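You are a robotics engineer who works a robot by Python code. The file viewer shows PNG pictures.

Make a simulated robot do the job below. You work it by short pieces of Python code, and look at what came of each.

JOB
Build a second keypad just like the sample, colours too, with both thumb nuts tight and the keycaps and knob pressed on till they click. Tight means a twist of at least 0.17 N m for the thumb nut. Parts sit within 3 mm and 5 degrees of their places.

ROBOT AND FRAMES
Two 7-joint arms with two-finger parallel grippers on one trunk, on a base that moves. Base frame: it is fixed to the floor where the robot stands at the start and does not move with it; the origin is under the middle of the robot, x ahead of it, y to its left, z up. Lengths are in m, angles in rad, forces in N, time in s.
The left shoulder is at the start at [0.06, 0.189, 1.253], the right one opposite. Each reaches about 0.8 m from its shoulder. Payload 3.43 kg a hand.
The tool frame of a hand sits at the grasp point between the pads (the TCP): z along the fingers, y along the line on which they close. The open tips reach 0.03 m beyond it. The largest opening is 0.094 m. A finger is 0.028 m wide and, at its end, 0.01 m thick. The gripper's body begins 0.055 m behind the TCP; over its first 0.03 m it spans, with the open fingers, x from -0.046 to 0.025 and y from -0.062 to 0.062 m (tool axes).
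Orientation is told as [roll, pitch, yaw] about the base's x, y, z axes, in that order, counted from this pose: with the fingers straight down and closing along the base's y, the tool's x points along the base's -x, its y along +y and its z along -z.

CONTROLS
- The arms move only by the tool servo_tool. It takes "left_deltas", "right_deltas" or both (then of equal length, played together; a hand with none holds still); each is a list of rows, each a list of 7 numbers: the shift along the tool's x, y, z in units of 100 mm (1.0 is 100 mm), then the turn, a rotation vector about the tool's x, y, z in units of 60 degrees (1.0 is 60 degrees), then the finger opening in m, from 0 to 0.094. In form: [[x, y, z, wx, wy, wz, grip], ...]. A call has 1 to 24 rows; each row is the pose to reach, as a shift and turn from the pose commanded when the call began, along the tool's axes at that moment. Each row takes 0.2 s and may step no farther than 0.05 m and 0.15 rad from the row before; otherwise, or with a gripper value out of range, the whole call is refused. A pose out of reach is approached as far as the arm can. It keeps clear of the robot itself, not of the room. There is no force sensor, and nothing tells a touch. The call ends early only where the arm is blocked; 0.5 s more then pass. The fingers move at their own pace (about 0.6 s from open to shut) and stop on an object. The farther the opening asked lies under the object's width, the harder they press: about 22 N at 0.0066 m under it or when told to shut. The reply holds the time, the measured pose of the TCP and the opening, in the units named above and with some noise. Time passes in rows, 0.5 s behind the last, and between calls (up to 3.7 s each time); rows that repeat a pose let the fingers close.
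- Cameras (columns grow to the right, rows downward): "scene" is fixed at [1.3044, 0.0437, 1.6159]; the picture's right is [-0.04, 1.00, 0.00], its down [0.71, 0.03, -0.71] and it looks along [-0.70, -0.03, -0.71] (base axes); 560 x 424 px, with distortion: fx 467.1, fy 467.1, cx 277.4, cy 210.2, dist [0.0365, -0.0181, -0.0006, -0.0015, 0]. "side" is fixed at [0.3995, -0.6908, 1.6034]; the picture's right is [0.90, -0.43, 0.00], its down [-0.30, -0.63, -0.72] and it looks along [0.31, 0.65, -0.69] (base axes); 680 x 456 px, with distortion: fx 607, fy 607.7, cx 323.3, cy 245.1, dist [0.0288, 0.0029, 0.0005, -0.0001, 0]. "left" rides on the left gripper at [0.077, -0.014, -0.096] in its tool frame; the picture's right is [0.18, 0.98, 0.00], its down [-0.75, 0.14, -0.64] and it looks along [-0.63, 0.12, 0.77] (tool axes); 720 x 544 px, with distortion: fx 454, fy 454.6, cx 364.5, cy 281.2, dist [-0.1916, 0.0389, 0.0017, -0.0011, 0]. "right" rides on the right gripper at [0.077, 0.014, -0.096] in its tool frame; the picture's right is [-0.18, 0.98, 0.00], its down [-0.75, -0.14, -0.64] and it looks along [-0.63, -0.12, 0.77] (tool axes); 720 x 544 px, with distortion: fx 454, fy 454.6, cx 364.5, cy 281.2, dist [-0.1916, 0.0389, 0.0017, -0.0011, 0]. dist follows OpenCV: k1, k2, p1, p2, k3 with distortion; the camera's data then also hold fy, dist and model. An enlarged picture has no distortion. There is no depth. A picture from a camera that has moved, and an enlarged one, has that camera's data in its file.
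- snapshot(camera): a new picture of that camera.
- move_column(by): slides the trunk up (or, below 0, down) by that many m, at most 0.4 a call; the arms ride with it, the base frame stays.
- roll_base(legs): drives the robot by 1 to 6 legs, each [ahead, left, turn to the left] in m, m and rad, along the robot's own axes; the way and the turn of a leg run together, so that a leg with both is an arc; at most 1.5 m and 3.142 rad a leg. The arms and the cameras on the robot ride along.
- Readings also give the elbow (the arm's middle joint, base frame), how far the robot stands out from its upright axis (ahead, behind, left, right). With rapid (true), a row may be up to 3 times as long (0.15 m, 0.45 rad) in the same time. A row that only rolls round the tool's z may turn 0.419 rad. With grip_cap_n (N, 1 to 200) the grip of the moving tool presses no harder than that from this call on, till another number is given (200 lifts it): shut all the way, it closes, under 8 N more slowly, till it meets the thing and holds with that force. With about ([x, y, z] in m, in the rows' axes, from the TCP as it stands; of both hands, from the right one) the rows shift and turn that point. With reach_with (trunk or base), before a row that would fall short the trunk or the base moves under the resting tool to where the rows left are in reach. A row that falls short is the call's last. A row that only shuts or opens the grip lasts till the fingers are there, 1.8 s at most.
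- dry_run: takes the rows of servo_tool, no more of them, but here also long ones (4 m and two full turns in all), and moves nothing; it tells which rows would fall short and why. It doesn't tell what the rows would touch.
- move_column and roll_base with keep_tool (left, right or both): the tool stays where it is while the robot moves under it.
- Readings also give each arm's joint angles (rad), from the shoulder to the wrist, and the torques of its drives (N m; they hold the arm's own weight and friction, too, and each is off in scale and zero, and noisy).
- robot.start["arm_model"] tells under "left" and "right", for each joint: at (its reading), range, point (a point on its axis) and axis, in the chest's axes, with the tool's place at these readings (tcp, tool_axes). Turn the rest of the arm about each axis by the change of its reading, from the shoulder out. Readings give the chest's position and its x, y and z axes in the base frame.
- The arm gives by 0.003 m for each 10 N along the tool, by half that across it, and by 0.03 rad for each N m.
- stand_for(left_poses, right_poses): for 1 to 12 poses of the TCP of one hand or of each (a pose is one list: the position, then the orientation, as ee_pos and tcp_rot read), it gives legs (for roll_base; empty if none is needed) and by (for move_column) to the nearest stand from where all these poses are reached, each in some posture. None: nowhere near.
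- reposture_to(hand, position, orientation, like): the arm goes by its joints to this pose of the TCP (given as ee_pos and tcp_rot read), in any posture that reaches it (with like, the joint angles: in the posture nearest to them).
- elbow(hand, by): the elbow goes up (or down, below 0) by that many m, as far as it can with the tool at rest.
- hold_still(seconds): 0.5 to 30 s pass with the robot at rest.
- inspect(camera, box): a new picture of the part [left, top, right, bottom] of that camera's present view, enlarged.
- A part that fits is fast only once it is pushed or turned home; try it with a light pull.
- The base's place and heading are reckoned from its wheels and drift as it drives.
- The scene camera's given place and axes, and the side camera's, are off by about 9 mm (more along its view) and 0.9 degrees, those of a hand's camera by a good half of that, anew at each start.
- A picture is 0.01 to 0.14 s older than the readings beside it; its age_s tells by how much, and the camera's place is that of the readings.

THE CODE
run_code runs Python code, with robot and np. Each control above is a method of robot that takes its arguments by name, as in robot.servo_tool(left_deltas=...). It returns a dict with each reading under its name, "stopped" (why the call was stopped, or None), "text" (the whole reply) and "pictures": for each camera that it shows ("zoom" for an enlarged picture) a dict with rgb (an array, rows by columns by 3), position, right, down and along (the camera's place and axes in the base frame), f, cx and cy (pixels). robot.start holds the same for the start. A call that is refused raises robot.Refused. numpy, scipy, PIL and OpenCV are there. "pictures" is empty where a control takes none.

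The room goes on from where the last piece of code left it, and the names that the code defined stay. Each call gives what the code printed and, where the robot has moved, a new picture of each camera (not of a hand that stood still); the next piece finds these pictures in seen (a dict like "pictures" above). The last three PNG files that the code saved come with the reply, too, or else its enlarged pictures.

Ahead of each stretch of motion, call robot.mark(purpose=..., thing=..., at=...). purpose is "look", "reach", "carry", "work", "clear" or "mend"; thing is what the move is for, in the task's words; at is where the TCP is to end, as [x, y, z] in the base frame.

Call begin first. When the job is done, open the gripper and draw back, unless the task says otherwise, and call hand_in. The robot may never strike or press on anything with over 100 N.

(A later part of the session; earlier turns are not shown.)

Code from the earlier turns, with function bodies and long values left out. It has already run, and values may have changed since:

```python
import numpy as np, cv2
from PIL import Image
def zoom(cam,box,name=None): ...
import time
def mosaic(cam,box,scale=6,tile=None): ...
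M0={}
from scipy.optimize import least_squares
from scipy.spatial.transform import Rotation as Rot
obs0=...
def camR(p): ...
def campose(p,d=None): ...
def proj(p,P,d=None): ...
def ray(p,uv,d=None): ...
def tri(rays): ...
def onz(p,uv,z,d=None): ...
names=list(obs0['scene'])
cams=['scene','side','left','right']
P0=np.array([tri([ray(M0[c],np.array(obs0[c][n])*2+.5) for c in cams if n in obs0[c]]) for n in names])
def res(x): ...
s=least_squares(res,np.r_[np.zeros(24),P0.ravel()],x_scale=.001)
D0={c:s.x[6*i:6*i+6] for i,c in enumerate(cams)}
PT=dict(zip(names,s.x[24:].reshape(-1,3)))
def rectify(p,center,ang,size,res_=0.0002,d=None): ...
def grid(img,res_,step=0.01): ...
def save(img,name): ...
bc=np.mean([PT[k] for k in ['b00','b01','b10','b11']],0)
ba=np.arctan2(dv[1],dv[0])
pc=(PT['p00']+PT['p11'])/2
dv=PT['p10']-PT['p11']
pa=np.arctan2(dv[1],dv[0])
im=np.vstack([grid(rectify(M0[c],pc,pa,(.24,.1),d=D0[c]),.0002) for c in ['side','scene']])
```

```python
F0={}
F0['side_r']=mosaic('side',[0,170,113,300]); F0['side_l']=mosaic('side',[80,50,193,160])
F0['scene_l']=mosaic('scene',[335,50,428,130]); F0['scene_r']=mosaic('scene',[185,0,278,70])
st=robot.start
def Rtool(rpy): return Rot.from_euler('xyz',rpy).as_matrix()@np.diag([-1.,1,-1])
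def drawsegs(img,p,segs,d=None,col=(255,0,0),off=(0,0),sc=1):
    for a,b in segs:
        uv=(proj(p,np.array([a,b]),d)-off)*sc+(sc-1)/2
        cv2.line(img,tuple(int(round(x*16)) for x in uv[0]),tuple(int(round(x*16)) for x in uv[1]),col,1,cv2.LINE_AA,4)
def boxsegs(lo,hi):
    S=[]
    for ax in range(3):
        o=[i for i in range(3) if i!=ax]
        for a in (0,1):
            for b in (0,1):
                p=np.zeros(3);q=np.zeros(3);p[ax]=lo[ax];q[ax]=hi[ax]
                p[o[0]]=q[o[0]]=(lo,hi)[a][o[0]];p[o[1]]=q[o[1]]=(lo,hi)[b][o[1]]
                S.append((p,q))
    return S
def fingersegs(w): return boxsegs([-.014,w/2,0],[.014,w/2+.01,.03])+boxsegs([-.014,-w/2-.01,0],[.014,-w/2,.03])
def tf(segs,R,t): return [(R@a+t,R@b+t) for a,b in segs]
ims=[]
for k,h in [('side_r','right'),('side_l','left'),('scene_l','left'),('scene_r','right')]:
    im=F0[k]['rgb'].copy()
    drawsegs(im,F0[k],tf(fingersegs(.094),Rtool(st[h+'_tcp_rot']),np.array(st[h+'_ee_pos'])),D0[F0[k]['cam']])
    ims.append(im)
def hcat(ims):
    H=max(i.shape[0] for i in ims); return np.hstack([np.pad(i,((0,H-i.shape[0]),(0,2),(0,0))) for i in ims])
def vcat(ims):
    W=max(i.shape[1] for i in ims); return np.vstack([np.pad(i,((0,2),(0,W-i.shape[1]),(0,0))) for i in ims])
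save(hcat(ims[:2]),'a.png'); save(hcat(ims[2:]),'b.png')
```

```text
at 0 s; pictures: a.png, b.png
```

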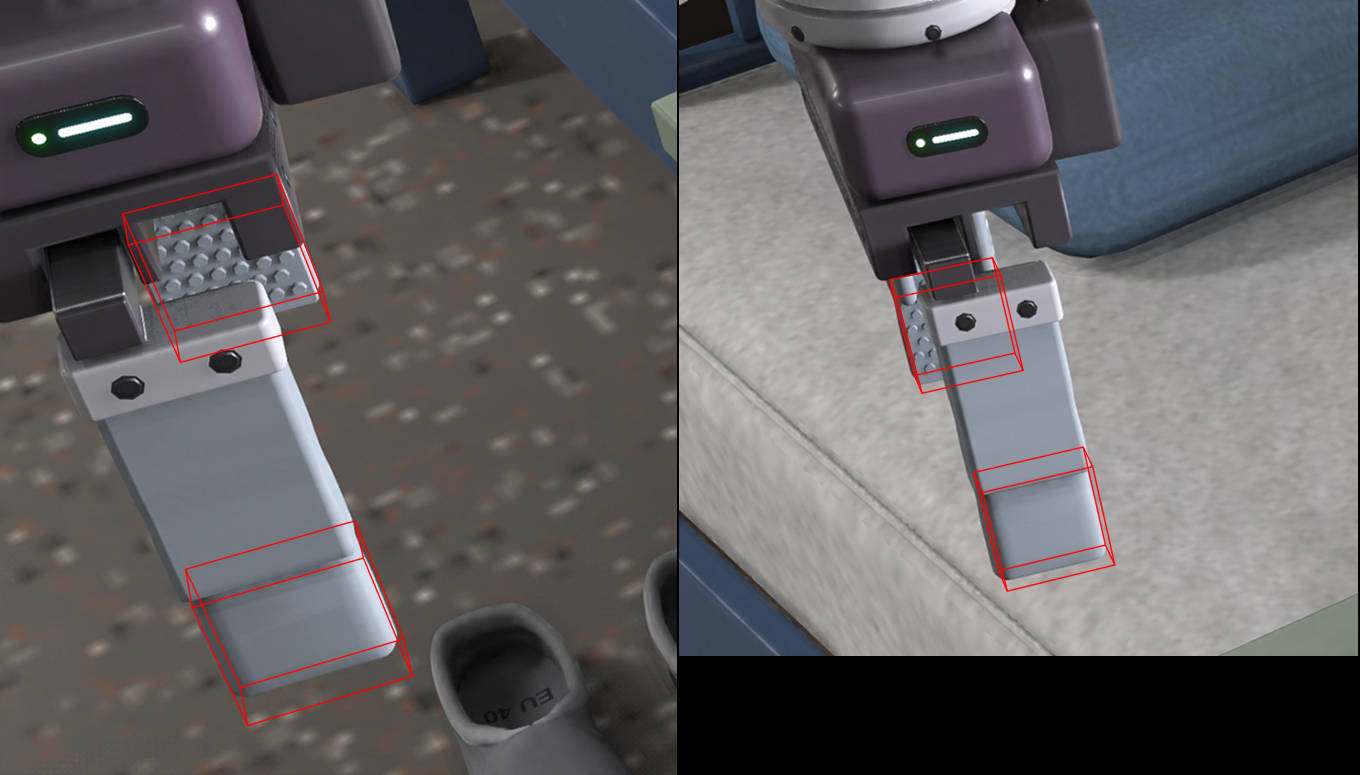

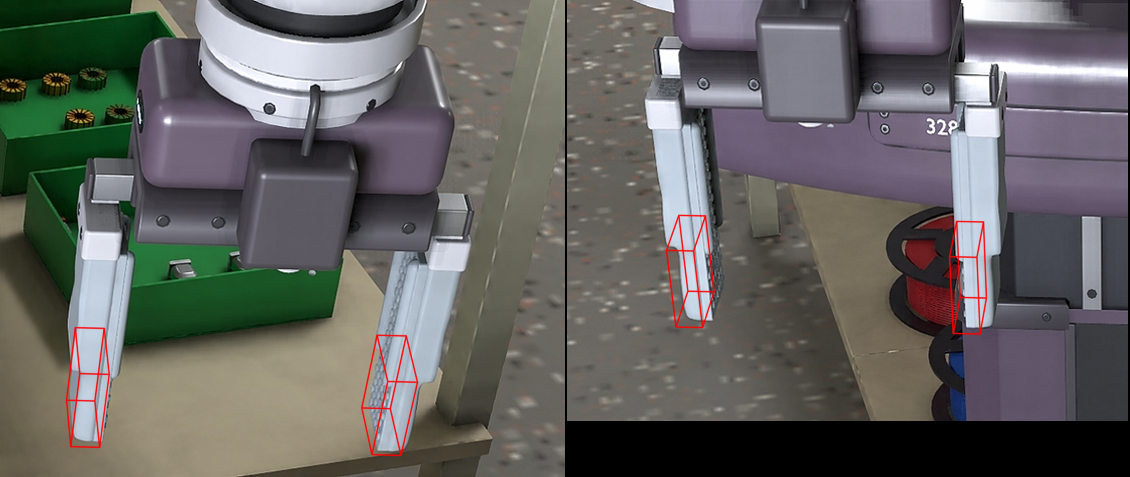

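```python
def raw_proj(cam,P,p=None,d=None):
    p=p or robot.start['pictures'][cam]
    R,c=campose(p,d); q=(np.atleast_2d(P)-c)@R
    x,y=q[:,0]/q[:,2],q[:,1]/q[:,2]; k1,k2,p1,p2,k3=p['dist']; r2=x*x+y*y
    k=1+k1*r2+k2*r2*r2
    xd=x*k+2*p1*x*y+p2*(r2+2*x*x); yd=y*k+p1*(r2+2*y*y)+2*p2*x*y
    return np.stack([xd*p['f']+p['cx'],yd*p['fy']+p['cy']],1)
SZ={'side':(680,456),'scene':(560,424),'left':(720,544),'right':(720,544)}
def zoom_at(cam,uv,scale=6):
    W,H=SZ[cam]; w,h=W/scale,H/scale
    x=min(max(uv[0]-w/2,0),W-w); y=min(max(uv[1]-h/2,0),H-h)
    p=robot.inspect(camera=cam,box=[int(round(x)),int(round(y)),int(round(x+w)),int(round(y+h))])['pictures']['zoom']; p['cam']=cam
    return p
def crop(p,P,half,d=None,sc=3,segs=None,gamma=1.,col=(255,0,0)):
    """crop round world point P, half size in m"""
    R,c=campose(p,d); hp=int(half*p['f']/((P-c)@R[:,2]))
    u,v=np.round(proj(p,P,d)[0]).astype(int)
    im=cv2.getRectSubPix(p['rgb'],(2*hp+1,2*hp+1),(float(u),float(v)))
    im=cv2.resize(im,None,fx=sc,fy=sc,interpolation=cv2.INTER_CUBIC)
    if gamma!=1: im=(255*(im/255.)**gamma).astype(np.uint8)
    if segs: drawsegs(im,p,segs,d,off=(u-hp,v-hp),sc=sc,col=col)
    return im
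LZ={}
for n in ['s8','s6','s7','knob','nutA','nutB']:
    LZ[n]=zoom_at('left',raw_proj('left',PT[n],d=D0['left'])[0])
save(vcat([hcat([crop(LZ[n],PT[n]-[0,0,.007],.018,D0['left'],sc=2,gamma=.7) for n in ['s8','s6','s7']]),
   hcat([crop(LZ[n],PT[n]-[0,0,.007],.018,D0['left'],sc=2,gamma=.7) for n in ['knob','nutA','nutB']])]),'a.png')
save(vcat([hcat([crop(M0[c],PT[n]-[0,0,.007],.018,D0[c],sc=3,gamma=.7) for n in ['s1','s3','knob','nutA']]) for c in ['side','scene']]),'b.png')
```

```text
at 0 s; pictures: a.png, b.png
```

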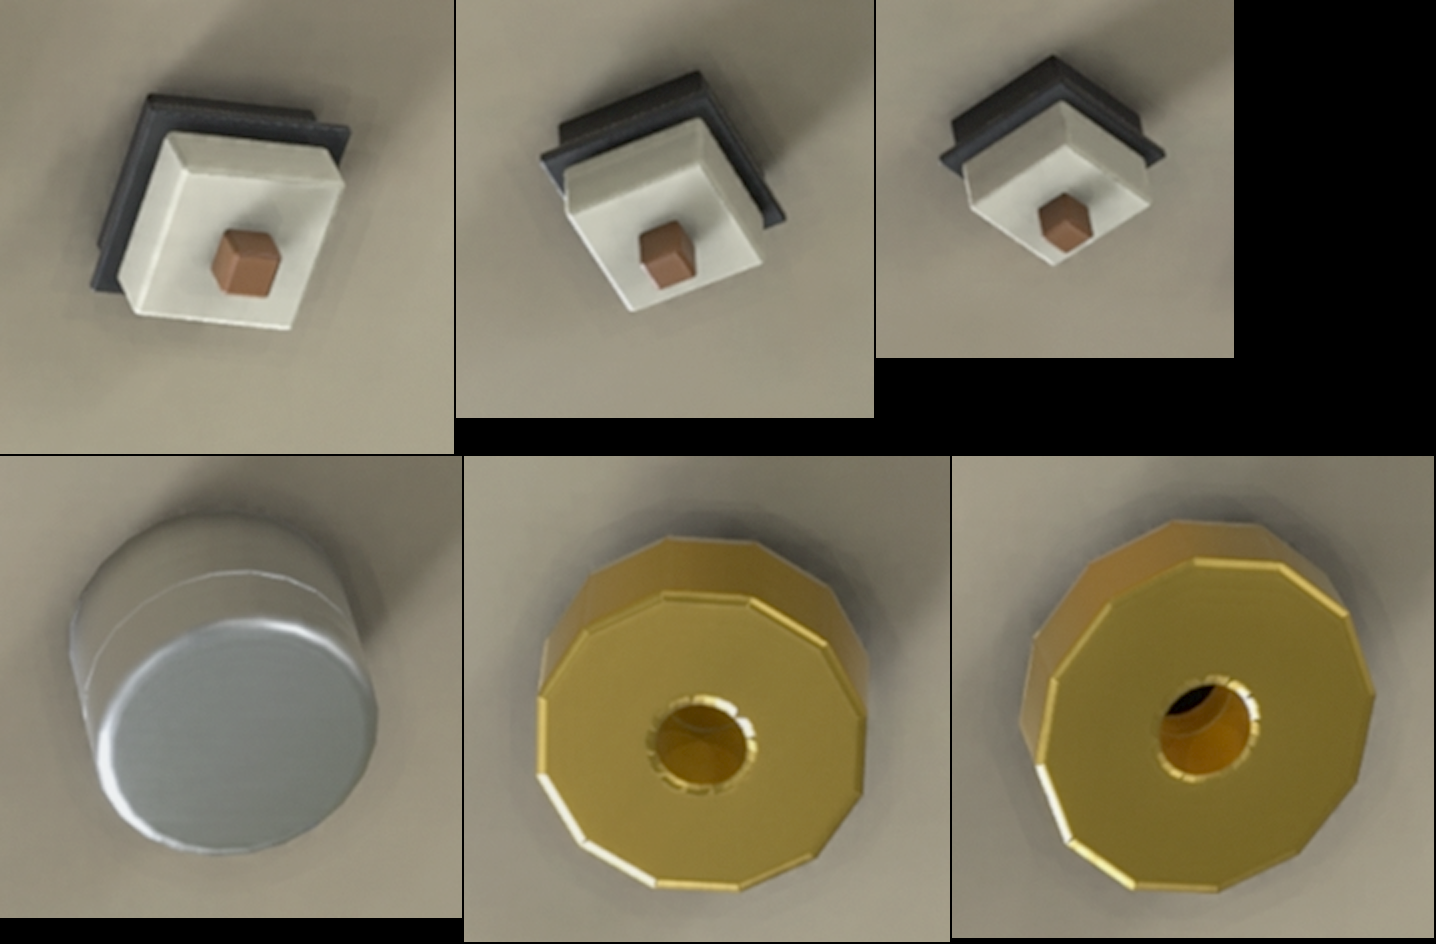

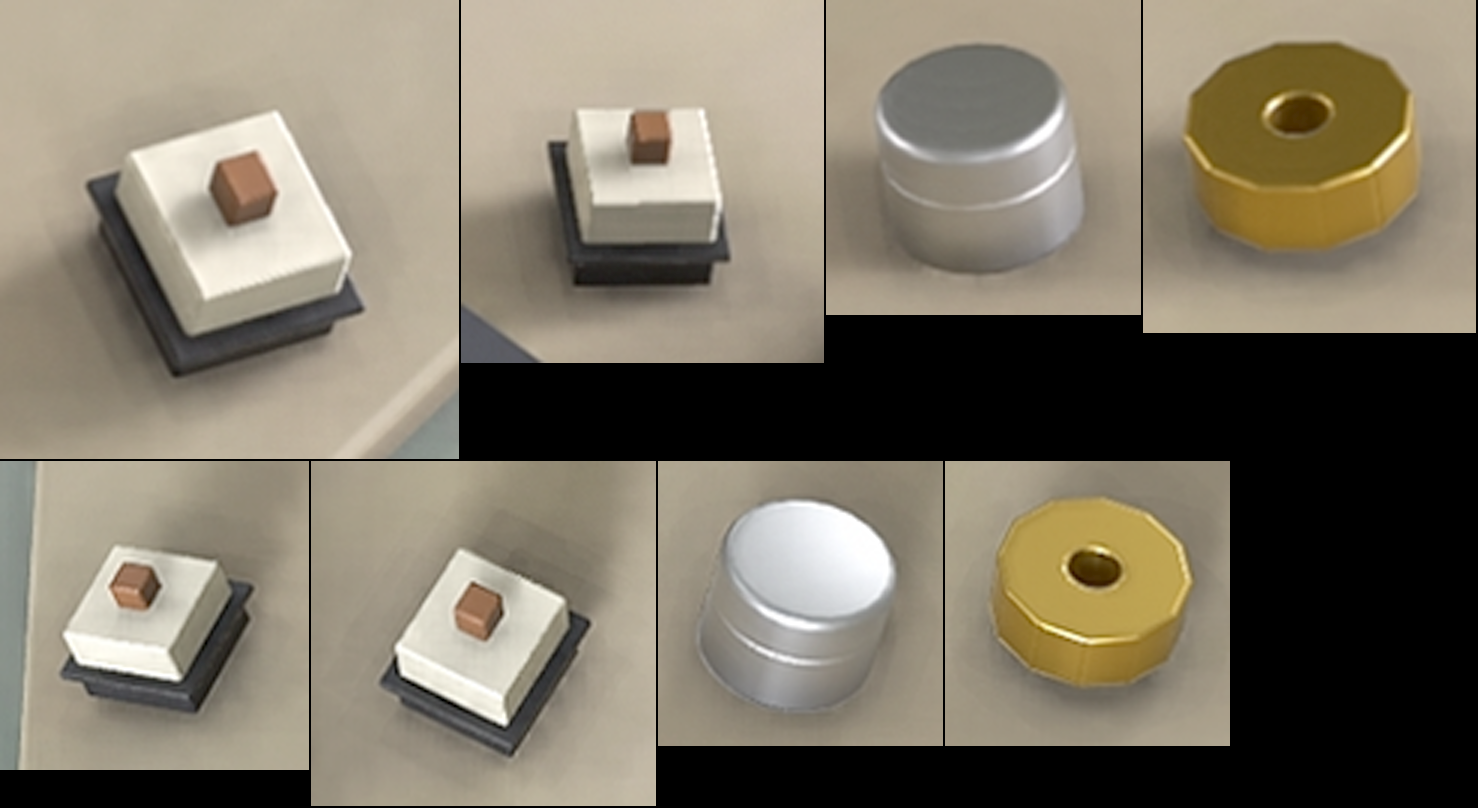

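```python
from scipy.ndimage import map_coordinates, gaussian_filter
def poly(n,af,ph=0.):
    """regular polygon, af across flats; a flat faces +x when ph=0"""
    r=af/2/np.cos(np.pi/n); a=ph+(np.arange(n)+.5)*2*np.pi/n
    return np.stack([r*np.cos(a),r*np.sin(a)],1)
def rect(lx,ly,cx=0,cy=0): return np.array([[lx/2,ly/2],[-lx/2,ly/2],[-lx/2,-ly/2],[lx/2,-ly/2]])+[cx,cy]
def ring(V,z,k=8,m=.12):
    V2=np.roll(V,-1,0); t=np.linspace(m,1-m,k) if k>1 else np.array([.5])
    P=(V[:,None]*(1-t)[None,:,None]+V2[:,None]*t[None,:,None]).reshape(-1,2)
    T=np.repeat(V2-V,len(t),0); T=T/np.linalg.norm(T,axis=1,keepdims=True)
    return np.c_[P,np.full(len(P),z)],np.c_[T,np.zeros(len(T))]
def circ(dia,z,cx=0,cy=0,n=24):
    a=np.arange(n)*2*np.pi/n
    return np.c_[cx+dia/2*np.cos(a),cy+dia/2*np.sin(a),np.full(n,z)],np.c_[-np.sin(a),np.cos(a),np.zeros(n)]
def verts(V,z0,z1,k=3):
    t=np.linspace(.25,.75,k); P=np.array([[v[0],v[1],z0+(z1-z0)*s] for v in V for s in t])
    return P,np.tile([0,0,1.],(len(P),1))
def solid(V,z0,z1):
    E=np.roll(V,-1,0)-V; N=np.c_[E[:,1],-E[:,0],np.zeros(len(V))]; N/=np.linalg.norm(N,axis=1,keepdims=True)
    d=(N[:,:2]*V).sum(1)
    return np.vstack([N,[0,0,1],[0,0,-1]]),np.r_[d,z1,-z0]
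def tsolid(s,R,t): N=s[0]@R.T; return N,s[1]+N@t
def occluded(P,c,solids,eps=6e-5):
    occ=np.zeros(len(P),bool); Dv=c-P
    for N,d in solids:
        num=(d-eps)[None]-P@N.T; den=Dv@N.T
        with np.errstate(divide='ignore',invalid='ignore'): t=num/den
        t0=np.max(np.where(den<0,t,-np.inf),1); t1=np.min(np.where(den>0,t,np.inf),1)
        occ|=(np.maximum(t0,0)<np.minimum(t1,1))
    return occ
def cat(L): return np.vstack([a for a,b in L]),np.vstack([b for a,b in L])
def m_switch(q):
    wl,hl,wf,hf,wu,hu,ws,hs=q   # widths, and heights of the tops above the foot
    L=[ring(poly(4,wl),0),ring(poly(4,wf),hf),ring(poly(4,wu),hf),ring(poly(4,wu),hu),ring(poly(4,ws),hs,3,.25),ring(poly(4,ws),hu,3,.25),verts(poly(4,wu),hf,hu),verts(poly(4,ws),hu,hs,2),verts(poly(4,wl),0,hl)]
    return (*cat(L),[solid(poly(4,wl),0,hl),solid(poly(4,wf),hl,hf),solid(poly(4,wu),hf-.001,hu),solid(poly(4,ws),hu-.001,hs)])
def Rz(a): c,s=np.cos(a),np.sin(a); return np.array([[c,-s,0],[s,c,0],[0,0,1.]])
def place(m,R,t): return m[0]@R.T+t,m[1]@R.T,[tsolid(s,R,np.asarray(t)) for s in m[2]]
def prep(p,sig=1.0):
    if '_g' not in p:
        im=p['rgb'].astype(np.float32); im=255*(im/255)**.7
        p['_g']=cv2.GaussianBlur(im,(0,0),sig)
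    return p['_g']
def find_edges(p,uv,n,rng,tang=2.,minstr=1.2,sigp=.7):
    g=prep(p); k=int(np.ceil(rng))+1; s=np.arange(-k,k+.01,.5); t=np.c_[-n[:,1],n[:,0]]
    acc=0
    for a in (-tang,-tang/2,0,tang/2,tang):
        X=(uv[:,None]+s[None,:,None]*n[:,None]+a*t[:,None]).astype(np.float32)
        acc=acc+cv2.remap(g,X[...,0],X[...,1],cv2.INTER_LINEAR,borderMode=cv2.BORDER_REPLICATE)
    acc=acc/5; G=np.linalg.norm(acc[:,2:]-acc[:,:-2],axis=2)/np.sqrt(3); s=s[1:-1]
    pk=np.zeros_like(G,bool); pk[:,1:-1]=(G[:,1:-1]>=G[:,:-2])&(G[:,1:-1]>G[:,2:])
    sc=np.where(pk,np.sqrt(G)*np.exp(-.5*(s/(rng*sigp))**2),0); i=np.clip(sc.argmax(1),1,len(s)-2); r=np.arange(len(uv))
    a,b,c=G[r,i-1],G[r,i],G[r,i+1]; o=np.clip(.5*(a-c)/np.minimum(a-2*b+c,-1e-6),-1,1)*.5
    H,W=g.shape[:2]
    ok=(sc.max(1)>0)&(b>minstr)&(uv[:,0]>k+3)&(uv[:,0]<W-k-4)&(uv[:,1]>k+3)&(uv[:,1]<H-k-4)
    return s[i]+o,ok,b
def edgefit(fn,x0,prior=None,rngs=(.0015,.001,.0006,.0004,.0003),xs=1e-3,verbose=False,sig=.0001):
    """fn(x)-> list of (picture, cam offset d, P, T, solids). ranges in m"""
    x=np.array(x0,float)
    for rg in rngs:
        M=[]
        for p,d,P,T,S in fn(x):
            R,c=campose(p,d); dep=(P-c)@R[:,2]; vis=~occluded(P,c,S)&(dep>.02)
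            idx=np.where(vis)[0]
            if len(idx)==0: M.append((idx,np.zeros((0,2)),np.zeros((0,2)),1.)); continue
            uv=proj(p,P[idx],d); t=proj(p,P[idx]+T[idx]*1e-4,d)-uv; t/=np.linalg.norm(t,axis=1,keepdims=True)+1e-12; n=np.c_[-t[:,1],t[:,0]]
            ppm=p['f']/np.median(dep[idx])
            o,ok,b=find_edges(p,uv,n,max(rg*ppm,1.8),tang=max(2,.0004*ppm))
            M.append((idx[ok],(uv+o[:,None]*n)[ok],n[ok],max(sig*ppm,.5)))
        def r(x):
            out=[((proj(p,P[m[0]],d)-m[1])*m[2]).sum(1)/m[3] for (p,d,P,T,S),m in zip(fn(x),M) if len(m[0])]
            e=np.concatenate(out); c2=max(1.5,rg/.0003)**2
            e=np.sign(e)*np.sqrt(c2*np.log1p(e*e/c2))
            return np.r_[e,prior(x)] if prior else e
        s=least_squares(r,x,x_scale=xs,max_nfev=12,diff_step=None); x=s.x
        if verbose: print(rg,[len(m[0]) for m in M],np.sqrt(np.mean(s.fun**2)))
    edgefit.last=dict(n=[len(m[0]) for m in M],rms=np.sqrt(np.mean(s.fun**2)),J=s.jac,M=M)
    return x
def overlay(p,d,P,T,S,C,half,sc=3,gamma=.7,L=.0004,col=(255,0,0),px=None):
    R,c=campose(p,d); vis=~occluded(P,c,S)
    if px: sc=max(1,int(round(px/(2*half*p['f']/((C-c)@R[:,2])))))
    im=crop(p,C,half,d,sc=sc,gamma=gamma,segs=[(a-t*L,a+t*L) for a,t in zip(P[vis],T[vis])],col=col)
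    if px: im=cv2.resize(im,(px,px),interpolation=cv2.INTER_AREA)
    return im
def score(p,d,P,T,S):
    R,c=campose(p,d); vis=~occluded(P,c,S); P=P[vis];T=T[vis]
    uv=proj(p,P,d); t=proj(p,P+T*1e-4,d)-uv; t/=np.linalg.norm(t,axis=1,keepdims=True)+1e-12; n=np.c_[-t[:,1],t[:,0]]
    g=prep(p); k=max(1.5,.0005*p['f']/np.median((P-c)@R[:,2]))
    a=(uv+k*n).astype(np.float32)[None]; b=(uv-k*n).astype(np.float32)[None]
    return np.sqrt(np.linalg.norm(cv2.remap(g,a[...,0],a[...,1],1)-cv2.remap(g,b[...,0],b[...,1],1),axis=2)).mean()
ZM=.8105
qs=np.array([14,6,17,7,14,12.5,4,16.5])*1e-3
SW={}
for k in range(1,9):
    n='s%d'%k; t=np.r_[PT[n][:2],ZM]; m=m_switch(qs)
    a=np.radians(np.arange(-45,45,2)); sc=[sum(score(M0[c],D0[c],*place(m,Rz(x),t)) for c in ['side','scene']) for x in a]
    SW[n]=np.r_[t,a[np.argmax(sc)]]; print(n,SW[n][:3],np.degrees(SW[n][3]))
save(vcat([hcat([overlay(M0[c],D0[c],*place(m,Rz(SW[n][3]),SW[n][:3]),SW[n][:3]+[0,0,.008],.016,px=340) for n in ['s1','s3','s6','s8']]) for c in ['side','scene']]),'a.png')
```

```text
s1 [ 0.7606 -0.3749  0.8105] -13.0
s2 [ 0.8325 -0.2672  0.8105] 35.0
s3 [ 0.8846 -0.0762  0.8105] -25.0
s4 [ 0.8192 -0.005   0.8105] 5.0
s5 [0.8512 0.0761 0.8105] -19.0
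s6 [0.7075 0.2635 0.8105] -45.0
s7 [0.7796 0.3567 0.8105] -33.0
s8 [0.5735 0.3423 0.8105] 1.0
at 0 s; pictures: a.png
```

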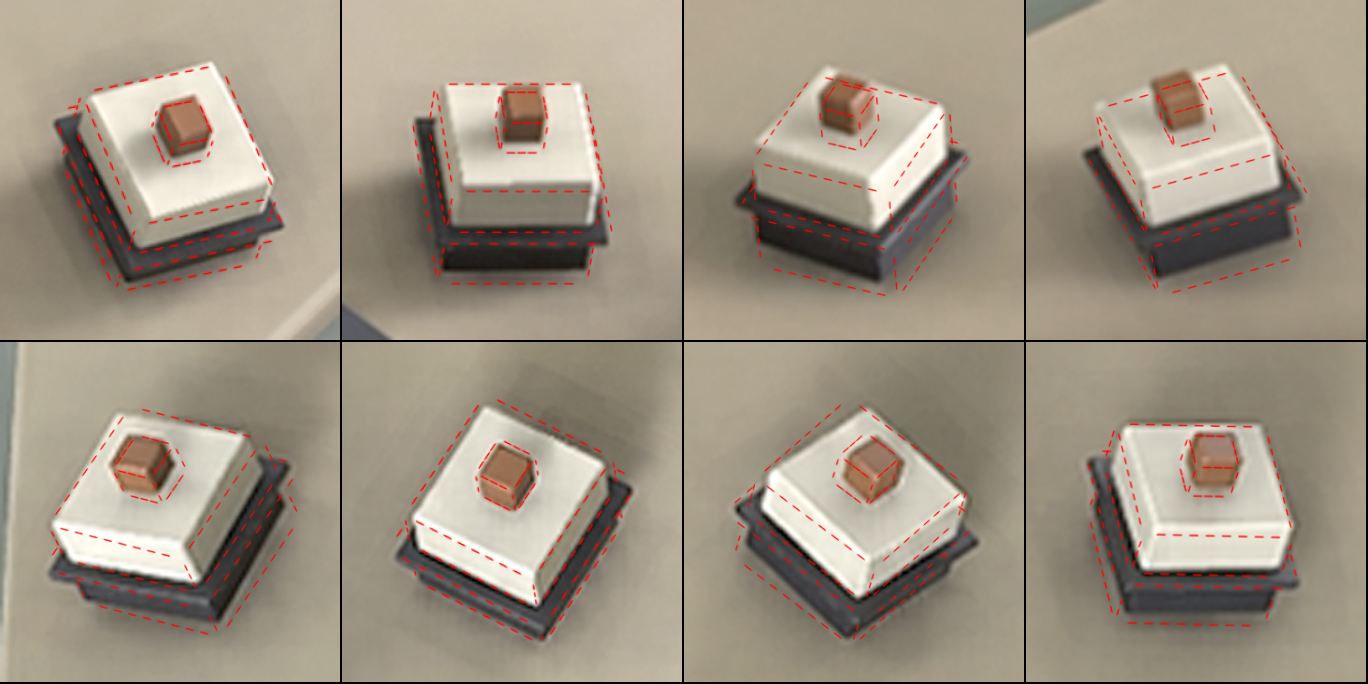

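```python
def m_plate(q,board=False):
    # local x: toward the knob end; local y: 90 deg left of it (the far row); z=0 top face
    Lx,Ly,pit,wh,x0,xs,xk,ds,dk=q
    L=[ring(rect(Lx,Ly),0,14,.04)]
    for i in range(4):
        for j in (-.5,.5): L.append(ring(rect(wh,wh,x0-i*pit,j*pit),0,3,.2))
    if not board: L+=[circ(ds,0,xs,n=12),circ(ds,0,-xs,n=12),circ(dk,0,xk,n=12)]
    return (*cat(L),[])
def m_fingers(w,pad=.001):
    S=[]
    for s in (1,-1):
        S.append(solid(rect(.028+2*pad,.010+2*pad,0,s*(w/2+.005)),-.06,.03+pad))
        S.append(solid(rect(.028+2*pad,.016+2*pad,0,s*(w/2+.008)),-.06,.005+pad))
    S.append(solid(rect(.075,.14,-.0105,0),-.085,-.052))
    return S
def handsolids(rd,h,pad=.003):
    R=Rtool(rd[h+'_tcp_rot']); t=np.array(rd[h+'_ee_pos']); return [tsolid(s,R,t) for s in m_fingers(rd[h+'_width'],pad)]
HS={h:handsolids(st,h) for h in ['left','right']}
sn=['s%d'%k for k in range(1,9)]
qs=np.array([14,5,17,6,14,12,4,16])*1e-3
qp=np.array([204.5,71,27,15,25.6,88.5,55.3,7.5,13.6])*1e-3
x0=np.r_[np.concatenate([D0[c] for c in cams]),qs,qp,.075,.812,bc[:2],.830,ba,pc+[0,0,0],pa,np.concatenate([SW[n][[0,1,3]] for n in sn])]
def fn(x):
    D=dict(zip(cams,x[:24].reshape(4,6))); qs=x[24:32]; qp=x[32:41]; qb=qp.copy(); qb[1]=x[41]; zm=x[42]; B=x[43:47]; Pp=x[47:51]; S=x[51:].reshape(8,3)
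    ms=m_switch(qs); out=[]
    sw=[place(ms,Rz(s[2]),[s[0],s[1],zm]) for s in S]
    for c in ['scene','side']:
        for m in sw: out.append((M0[c],D[c],*m))
    for n in ['s6','s7','s8']: out.append((LZ[n],D['left'],*sw[sn.index(n)]))
    out.append((M0['left'],D['left'],*sw[4])); out.append((M0['right'],D['right'],*sw[0]))
    b=place(m_plate(qb,True),Rz(B[3]),B[:3]); pl=place(m_plate(qp),Rz(Pp[3]),Pp[:3])
    for c in cams: out.append((M0[c],D[c],b[0],b[1],HS.get(c,[])))
    for c in cams[:2]: out.append((M0[c],D[c],*pl))
    return out
sg=np.concatenate([np.r_[np.array([.005,.005,.008]),[.009]*3]*(1 if i<2 else .55) for i in range(4)])
def prior(x): return np.r_[3*x[:24]/sg,(x[25]-x[27]+.001)/1e-5,(x[34]-.027)/2e-6]
t=time.time(); x=edgefit(fn,x0,prior,rngs=(.0012,.0008,.0005,.0004),verbose=False); print(time.time()-t,edgefit.last['rms'])
X0=x; D0=dict(zip(cams,x[:24].reshape(4,6))); print(D0); print(x[24:32]*1e3,x[32:42]*1e3,x[42],x[43:47],x[47:51],x[51:].reshape(8,3),sep='\n')
O=fn(x)
save(vcat([hcat([overlay(*O[i],O[i][2].mean(0),.015,px=340) for i in ii]) for ii in ([0,2,5,7],[8,10,13,15],[16,17,18,19])]),'a.png')
```

```text
23.472110271453857 0.9331272532212055
{'scene': array([-0.    ,  0.0006, -0.0206, -0.0098, -0.0041, -0.0025]), 'side': array([-0.0042, -0.0017,  0.0029,  0.0007,  0.0049, -0.0061]), 'left': array([-0.0012, -0.0023,  0.0045, -0.0071, -0.0007,  0.0025]), 'right': array([-0.    ,  0.0003, -0.003 , -0.0052,  0.0005, -0.003 ])}
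[13.7608  4.8391 16.2767  5.8391 12.9517 11.9121  3.5756 16.0493]
[205.7956  72.0335  26.9997  14.5272  26.1735  89.6065  56.212    6.4258  13.4441  75.5885]
0.8108024664149401
[ 0.6735 -0.0044  0.8293 -1.2843]
[ 0.9306 -0.2048  0.8223 -1.2843]
[[ 0.7641 -0.3769 -0.139 ]
 [ 0.8364 -0.2688  0.6034]
 [ 0.8892 -0.0762 -0.4197]
 [ 0.8233 -0.0049  0.0949]
 [ 0.8556  0.077  -0.3146]
 [ 0.7109  0.2659 -0.9139]
 [ 0.7833  0.3597 -0.5638]
 [ 0.5757  0.3447  0.0723]]
at 0 s; pictures: a.png
```

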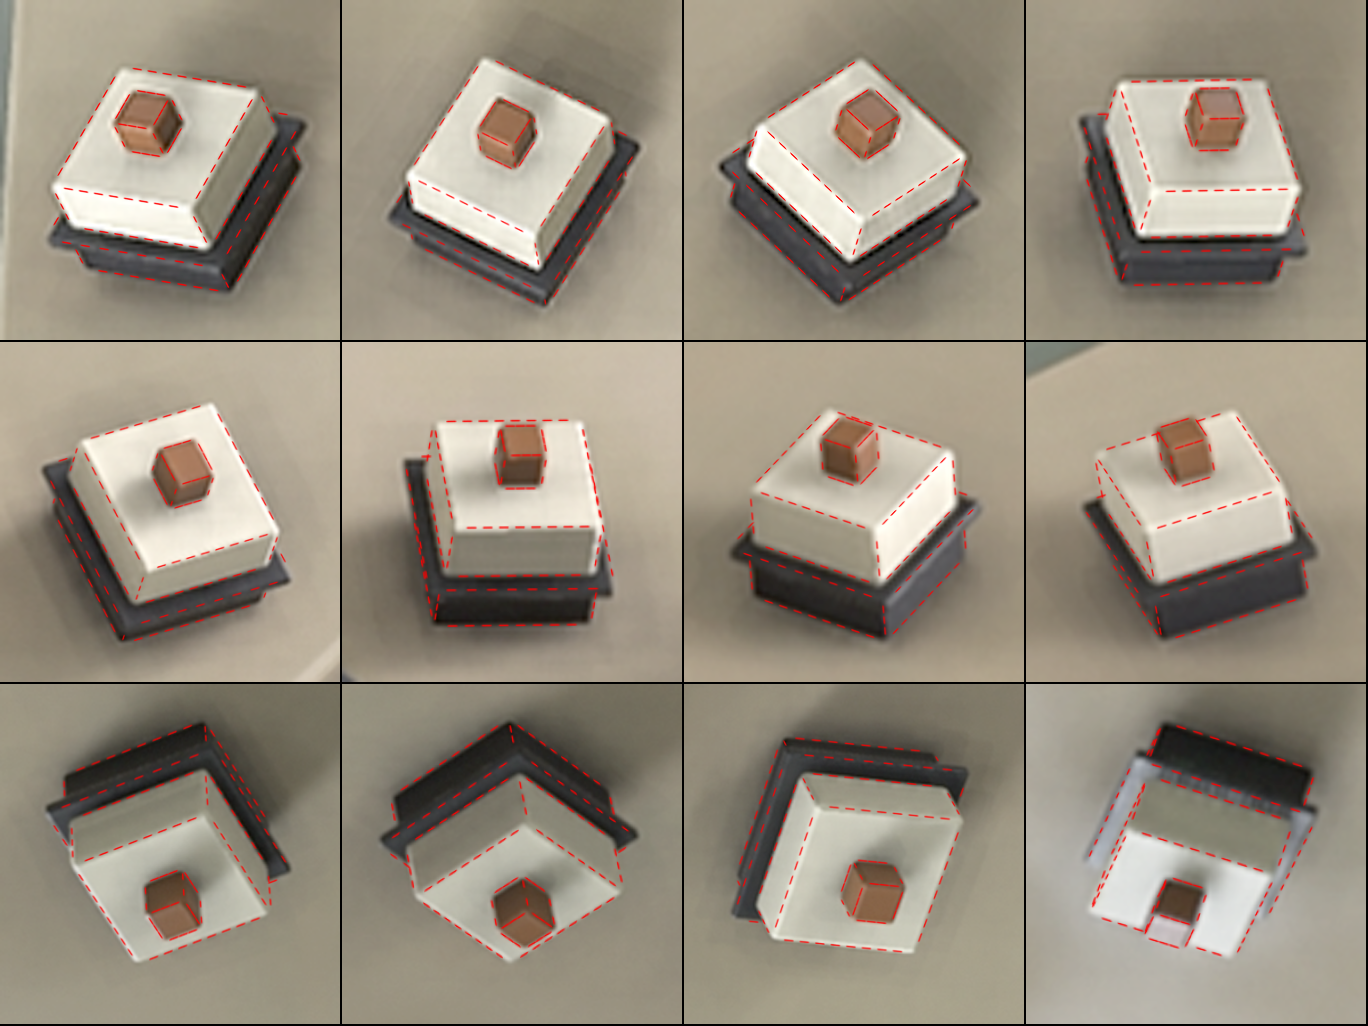

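```python
def prior(x): return np.r_[3*x[:24]/sg,(x[25]-x[27]+.001)/1e-5]
x=edgefit(fn,X0,prior,rngs=(.0005,.0004,.0004)); X0=x; D0=dict(zip(cams,x[:24].reshape(4,6))); print(D0); print(x[24:32]*1e3,x[32:42]*1e3,x[42],x[43:47],x[47:51],sep='\n')
qs=x[24:32].copy(); qp=x[32:41].copy(); ZM=x[42]; BRD=x[43:47].copy(); PLT=x[47:51].copy()
for n,s_ in zip(sn,x[51:].reshape(8,3)): SW[n]=np.array([s_[0],s_[1],ZM,s_[2]])
cs=dict(blue=(692,145),yellow=(506,368),green=(760,382),white=(639,453),orange=(850,441),teal=(1042,404),red=(1085,337),purple=(1218,385))
cd=dict(blue=(364,465),yellow=(774,491),green=(648,311),white=(784,361),orange=(666,240),teal=(541,148),red=(450,139),purple=(452,67))
for n in cs:
    PT[n]=tri([ray(M0['scene'],np.array(cs[n])*2+.5,D0['scene']),ray(M0['side'],np.array(cd[n])*2+.5,D0['side'])]); print(n,PT[n])
for n in ['blue','red','teal','purple']: LZ[n]=zoom_at('left',raw_proj('left',PT[n],d=D0['left'])[0])
sb=tri([ray(M0['scene'],np.array([352,249])*2+.5,D0['scene']),ray(M0['side'],np.array([781,614])*2+.5,D0['side'])]); print(sb)
def cr(p,P,h,d,px=440,g=.7): return cv2.resize(crop(p,P,h,d,sc=3,gamma=g),(px,px),interpolation=cv2.INTER_CUBIC)
save(vcat([hcat([cr(LZ[n],PT[n]-[0,0,.005],.017,D0['left']) for n in ['blue','red','teal']]),hcat([cr(M0['side'],P-[0,0,.005],.019,D0['side']) for P in [PT['yellow'],PT['green'],sb]])]),'a.png')
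```

```text
{'scene': array([ 0.0001, -0.0013, -0.0154, -0.0098, -0.0041, -0.0025]), 'side': array([-0.0055, -0.0026,  0.0072,  0.0008,  0.0048, -0.0061]), 'left': array([-0.0022, -0.0022,  0.0043, -0.0072, -0.0005,  0.0025]), 'right': array([ 0.0005,  0.0008, -0.0022, -0.0055,  0.001 , -0.003 ])}
[13.6916  4.8395 16.0942  5.8395 12.8919 11.8434  3.5456 15.9714]
[204.6313  71.6174  26.838   14.4445  26.0197  89.1247  55.8962   6.3149  13.365   75.1842]
0.8131012312098346
[ 0.6723 -0.0043  0.8315 -1.2842]
[ 0.9278 -0.2035  0.8246 -1.2843]
blue [0.5864 0.0393 0.8214]
yellow [ 0.7945 -0.08    0.8213]
green [0.7972 0.0908 0.8214]
white [0.8537 0.0132 0.8212]
orange [0.8391 0.1486 0.8222]
teal [0.8047 0.2769 0.8217]
red [0.7502 0.3139 0.8216]
purple [0.7846 0.396  0.822 ]
[ 0.7335 -0.1903  0.8656]
at 0 s; pictures: a.png
```

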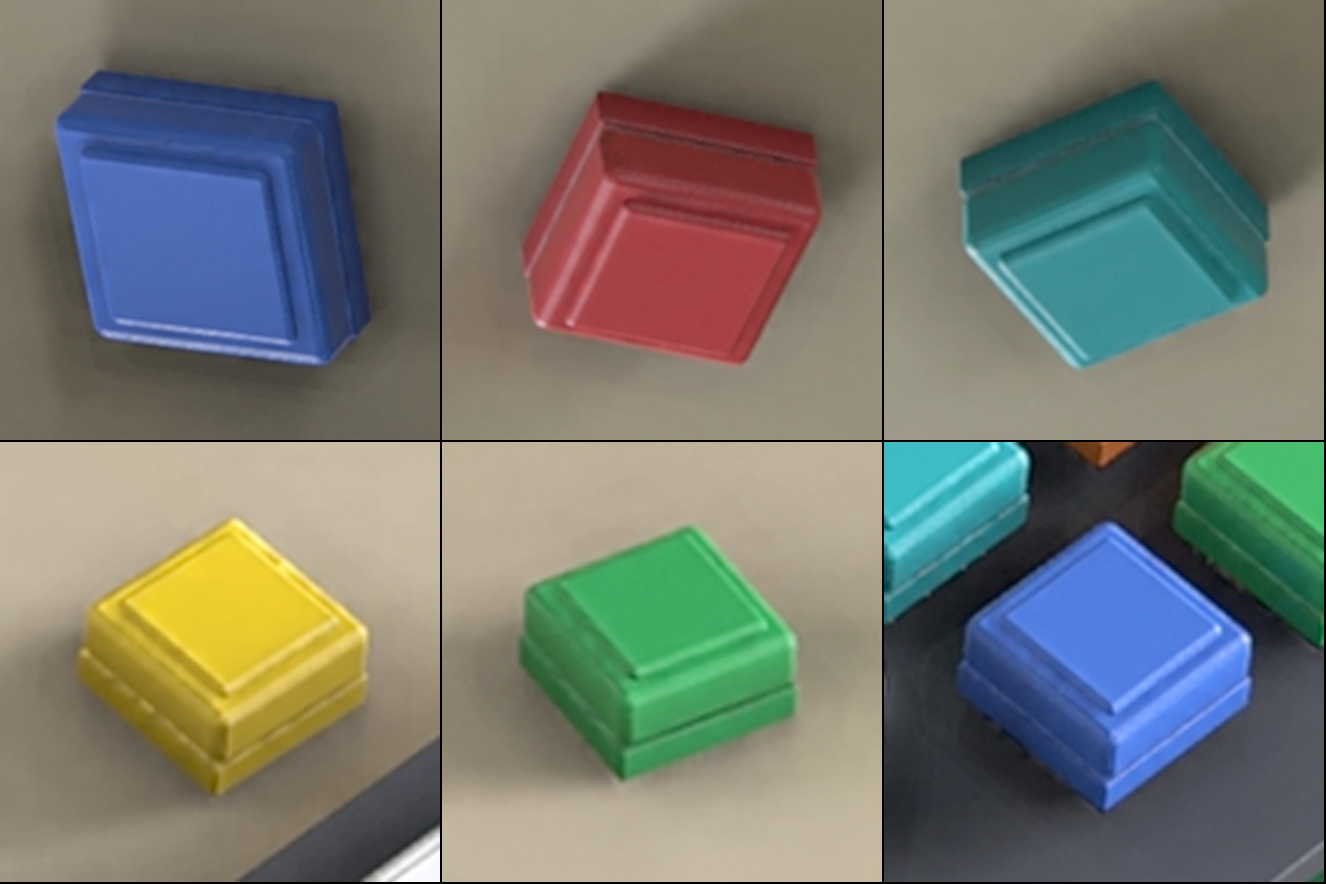

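```python
def m_cap(q):
    w,h1,wb,h2,wt,h3=q
    L=[ring(poly(4,w),0),ring(poly(4,w),h1),ring(poly(4,wb),h2),ring(poly(4,wt),h3),verts(poly(4,w),0,h2-.001)]
    return (*cat(L),[solid(poly(4,w),0,h1),solid(poly(4,wb),h1-.001,h2),solid(poly(4,wt),h2-.001,h3)])
qc=np.array([18,3.2,17.5,8,13.5,9])*1e-3
cn=list(cs); CP={}
for n in cn:
    t=np.r_[PT[n][:2],ZM]; m=m_cap(qc)
    a=np.radians(np.arange(-45,45,2)); sc=[sum(score(M0[c],D0[c],*place(m,Rz(x),t)) for c in ['side','scene']) for x in a]
    CP[n]=np.r_[t,a[np.argmax(sc)]]
def fn(x):
    m=m_cap(x[:6]); out=[]
    for n,s_ in zip(cn,x[6:].reshape(8,3)):
        mm=place(m,Rz(s_[2]),[s_[0],s_[1],ZM])
        for c in ['scene','side']: out.append((M0[c],D0[c],*mm))
        if n in LZ: out.append((LZ[n],D0['left'],*mm))
    return out
x=edgefit(fn,np.r_[qc,np.concatenate([CP[n][[0,1,3]] for n in cn])],rngs=(.001,.0007,.0005,.0004)); qc=x[:6]; print(qc*1e3,edgefit.last['rms'])
for n,s_ in zip(cn,x[6:].reshape(8,3)): CP[n]=np.array([s_[0],s_[1],ZM,s_[2]]); print(n,CP[n][:2],np.degrees(s_[2]).round(1))
O=fn(x); ims=[overlay(*o,o[2].mean(0),.017,px=270) for o in O]
save(vcat([hcat(ims[i:i+5]) for i in range(0,20,5)]),'a.png')
def m_nut(q):
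    af,h,dh=q
    V=poly(12,af); L=[ring(V,0,3,.25),ring(V,h,3,.25),circ(dh,h,n=12)]
    return (*cat(L),[solid(V,0,h)])
def m_knob(q):
    d1,h1,d2,h2=q
    return (*cat([circ(d1,0),circ(d1,h1),circ(d2,h2)]),[solid(poly(24,d1*.99),0,h1),solid(poly(24,d2*.99),h1-.001,h2)])
for n in ['nutA','nutB','knob','sn0','sn1']: PT[n]=tri([ray(M0[c],np.array(obs0[c][n])*2+.5,D0[c]) for c in cams if n in obs0[c]]); print(n,PT[n])
qn=np.array([25,PT['nutA'][2]*1e3-ZM*1e3,7.5])*1e-3; NT={}
for n in ['nutA','nutB']:
    t=np.r_[PT[n][:2],ZM]; m=m_nut(qn)
    a=np.radians(np.arange(-15,15,1)); sc=[score(LZ[n],D0['left'],*place(m,Rz(x),t)) for x in a]
    NT[n]=np.r_[t,a[np.argmax(sc)]]
def fn(x):
    m=m_nut(x[:3]); out=[]
    for n,s_ in zip(['nutA','nutB'],x[3:9].reshape(2,3)):
        mm=place(m,Rz(s_[2]),[s_[0],s_[1],ZM])
        out+=[(M0[c],D0[c],*mm) for c in ['scene','side']]+[(LZ[n],D0['left'],*mm)]
    mm=place(m_knob(x[9:13]),np.eye(3),[x[13],x[14],ZM])
    out+=[(M0[c],D0[c],*mm) for c in ['scene','side']]+[(LZ['knob'],D0['left'],*mm)]
    return out
x=edgefit(fn,np.r_[qn,NT['nutA'][[0,1,3]],NT['nutB'][[0,1,3]],.022,.009,.021,PT['knob'][2]-ZM,PT['knob'][:2]]); print(x*1e3)
qn=x[:3]; qk=x[9:13]; NT['nutA'][[0,1,3]]=x[3:6]; NT['nutB'][[0,1,3]]=x[6:9]; KN=np.r_[x[13:15],ZM,0]
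O=fn(x); ims=[overlay(*o,o[2].mean(0),.019,px=330) for o in O]
save(vcat([hcat(ims[i:i+3]) for i in range(0,9,3)]),'b.png')
```

```text
[     17.7476 4481045.0357      17.8228       8.3335      13.5754       9.4859] 1.0685479464081664
blue [0.586  0.0392] 1.9
yellow [ 0.7948 -0.0805] 13.6
green [0.7971 0.0907] 4.4
white [0.8538 0.0132] 18.1
orange [0.8394 0.1488] -32.5
teal [0.8047 0.2777] -47.9
red [0.7504 0.3145] -4.9
purple [0.7844 0.3959] 0.3
nutA [0.5981 0.1983 0.8257]
nutB [0.5145 0.285  0.8255]
knob [0.6075 0.2996 0.8281]
sn0 [ 0.6689 -0.1954  0.866 ]
sn1 [ 0.8385 -0.1454  0.8659]
[  23.8863   12.5494    6.4449  598.1439  198.3299 -405.8546  514.4826  284.7632 -394.3818   21.8504    8.9859   21.2252   15.8135  607.5224  299.3555]
at 0 s; pictures: a.png, b.png
```

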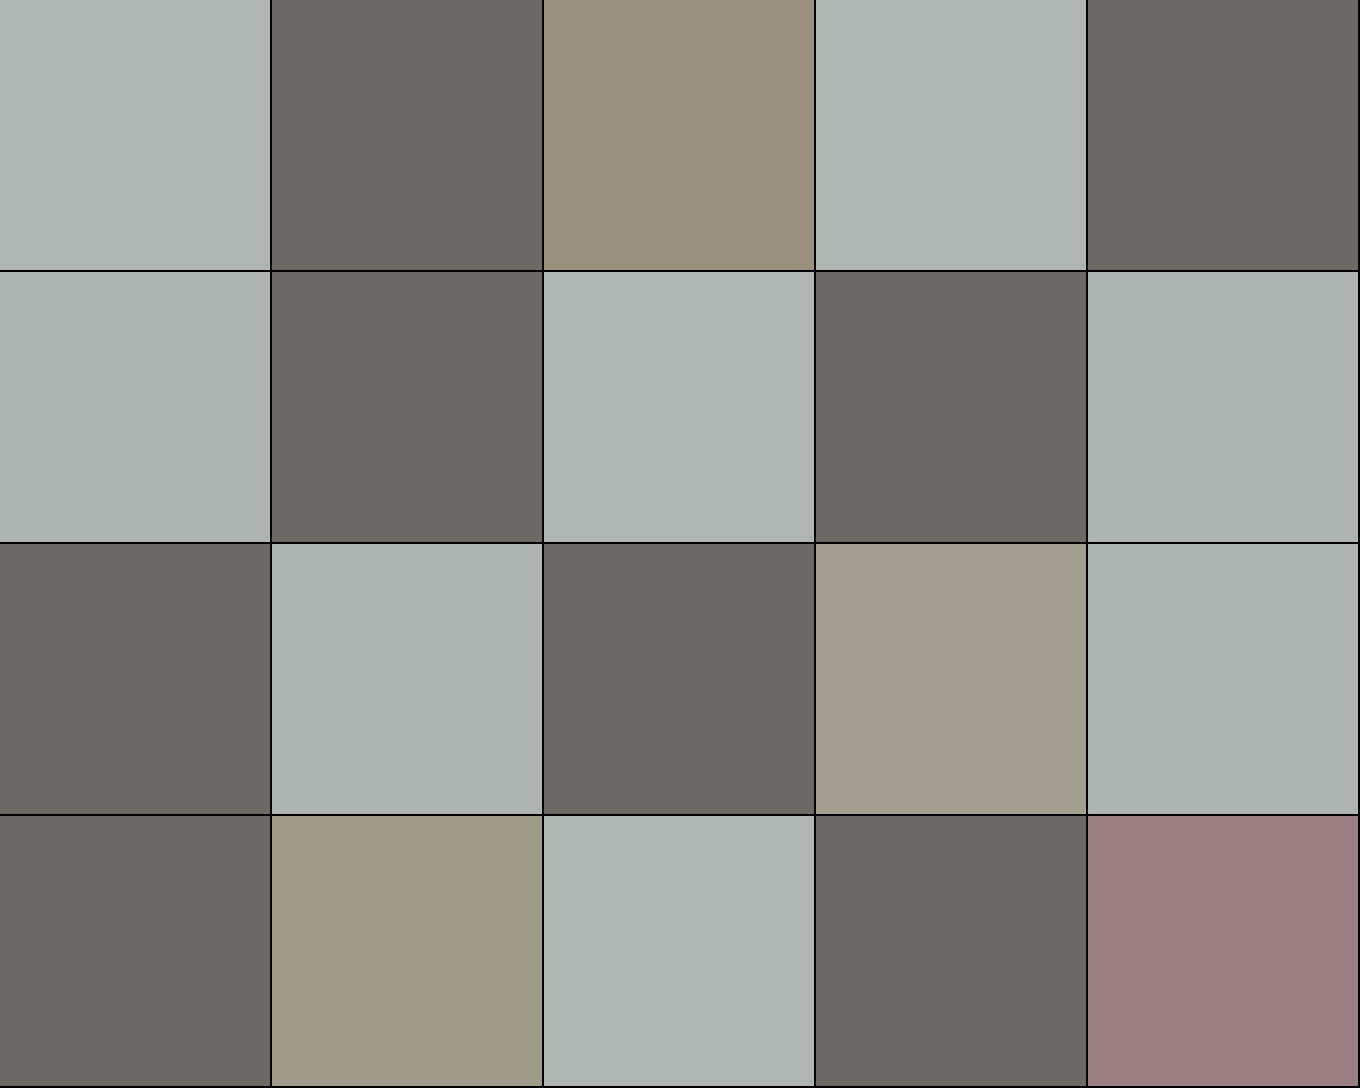

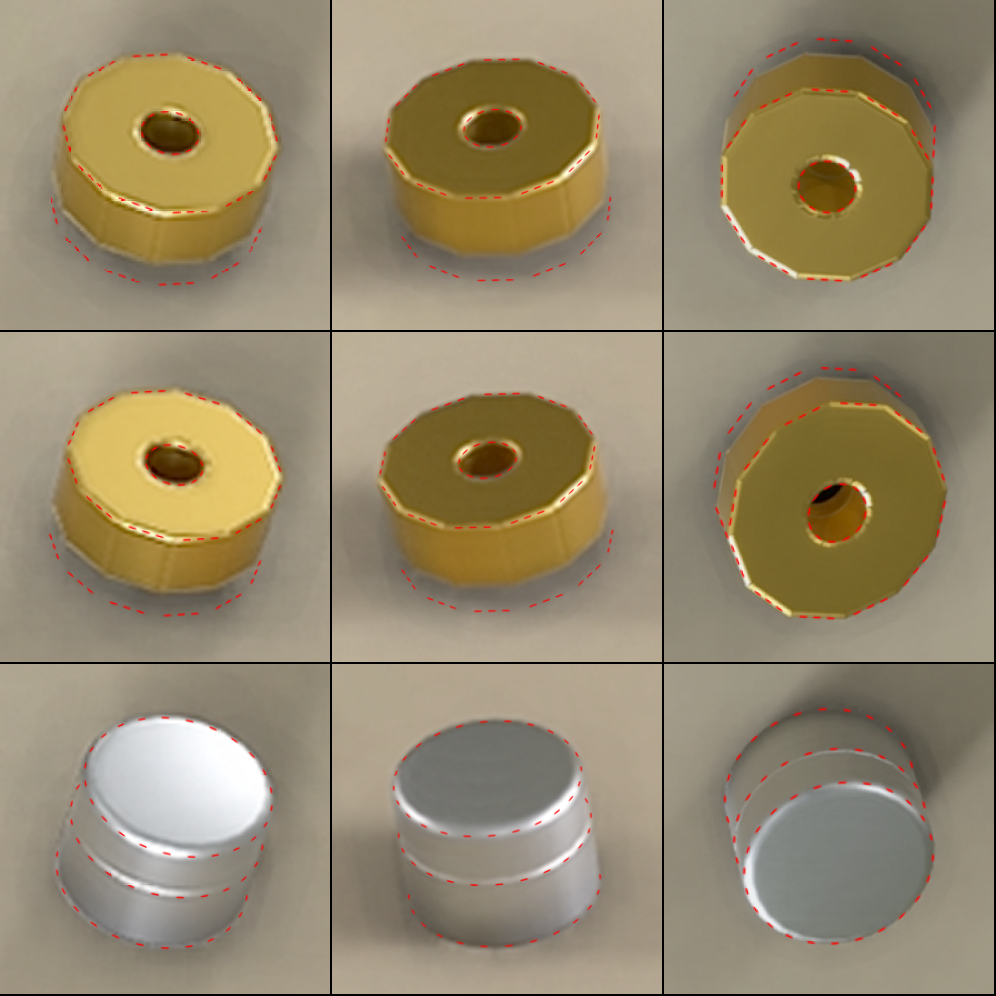

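```python
def m_cap(q):
    w,h1,wb,h2,wt,h3=q
    L=[ring(poly(4,w),0),ring(poly(4,w),h1),ring(poly(4,wb),h2),ring(poly(4,wt),h3),verts(poly(4,w),0,h2-.001)]
    return (*cat(L),[solid(poly(4,min(w,wb)),0,h2),solid(poly(4,wt),h2-.001,h3)])
qc0=np.array([18,3.5,17.6,8.3,13.6,9.5])*1e-3
def fn(x):
    m=m_cap(x[:6]); out=[]
    for n,s_ in zip(cn,x[6:].reshape(8,3)):
        mm=place(m,Rz(s_[2]),[s_[0],s_[1],ZM])
        for c in ['scene','side']: out.append((M0[c],D0[c],*mm))
        if n in LZ: out.append((LZ[n],D0['left'],*mm))
    return out
x=edgefit(fn,np.r_[qc0,np.concatenate([CP[n][[0,1,3]] for n in cn])],lambda x:(x[:6]-qc0)/.0005,rngs=(.0007,.0005,.0004)); qc=x[:6]; print(qc*1e3,edgefit.last['rms'])
for n,s_ in zip(cn,x[6:].reshape(8,3)): CP[n]=np.array([s_[0],s_[1],ZM,s_[2]])
O=fn(x); ims=[overlay(*o,o[2].mean(0),.017,px=270) for o in O]
save(vcat([hcat(ims[i:i+5]) for i in range(0,10,5)]),'a.png')
def m_nut(q):
    af,h,dh,h0=q
    V=poly(12,af); L=[ring(V,h0,3,.25),ring(V,h,3,.25),circ(dh,h-.0004,n=12)]
    return (*cat(L),[solid(V,h0,h-.0005)])
def fn(x):
    m=m_nut(x[:4]); out=[]
    for n,s_ in zip(['nutA','nutB'],x[4:10].reshape(2,3)):
        mm=place(m,Rz(s_[2]),[s_[0],s_[1],ZM])
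        out+=[(M0[c],D0[c],*mm) for c in ['scene','side']]+[(LZ[n],D0['left'],*mm)]
    return out
x=edgefit(fn,np.r_[qn[:3],.0035,NT['nutA'][[0,1,3]],NT['nutB'][[0,1,3]]]); print(x*1e3); qn=x[:4]; NT['nutA'][[0,1,3]]=x[4:7]; NT['nutB'][[0,1,3]]=x[7:10]
# sample
dv=PT['sn0']-PT['sn1']; sa=np.arctan2(dv[1],dv[0]); scn=(PT['sn0']+PT['sn1'])/2
def holexy(i,j,q=None):
    q=qp if q is None else q
    return np.array([q[4]-i*q[2],(j-.5)*q[2],0])
def fn(x):
    R=Rz(x[3]); t=x[:3]
    L=[(*ring(rect(qp[0],qp[1]),0,14,.04),[])]
    for i in range(4):
        for j in range(2): L.append(place(m_cap(qc),np.eye(3),holexy(i,j)+[0,0,x[4]]))
    L.append(place(m_knob(qk),np.eye(3),[qp[6],0,x[5]]))
    L.append(place(m_nut(qn),Rz(x[7]),[qp[5],0,x[6]])); L.append(place(m_nut(qn),Rz(x[8]),[-qp[5],0,x[6]]))
    L.append((*ring(rect(qp[0],X0[41]),x[9],14,.04),[solid(rect(qp[0],qp[1]),-.003,0),solid(rect(qp[0],X0[41]),x[9]-.005,x[9])]))
    m=place((np.vstack([l[0] for l in L]),np.vstack([l[1] for l in L]),sum([l[2] for l in L],[])),R,t)
    return [(M0[c],D0[c],*m) for c in ['scene','side']]
zs=tri([ray(M0['scene'],np.array([313,184])*2+.5,D0['scene']),ray(M0['side'],np.array([703,739])*2+.5,D0['side'])]); print(zs)
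x=edgefit(fn,np.r_[scn[:2],zs[2],sa,.8661-zs[2]-.0095,.005,.866-zs[2]-.0125,0,0,-.004],rngs=(.002,.0015,.001,.0006,.0004)); print(x*1e3); SMP=x
O=fn(x); save(hcat([overlay(*o,x[:3],.115,sc=1,px=760) for o in O]),'b.png')
```

```text
[17.6961  3.2836 17.8056  8.339  13.4526  9.596 ] 1.119433328654967
[  23.7087   12.8558    6.4334    4.0568  598.1592  198.2807 -405.9027  514.4838  284.7262 -406.0653]
[ 0.6665 -0.234   0.8532]
[  754.4285  -170.4934   853.1188 -2854.8187     3.2211     2.6868     0.3951     4.882    -46.1839    -4.1965]
at 0 s; pictures: a.png, b.png
```

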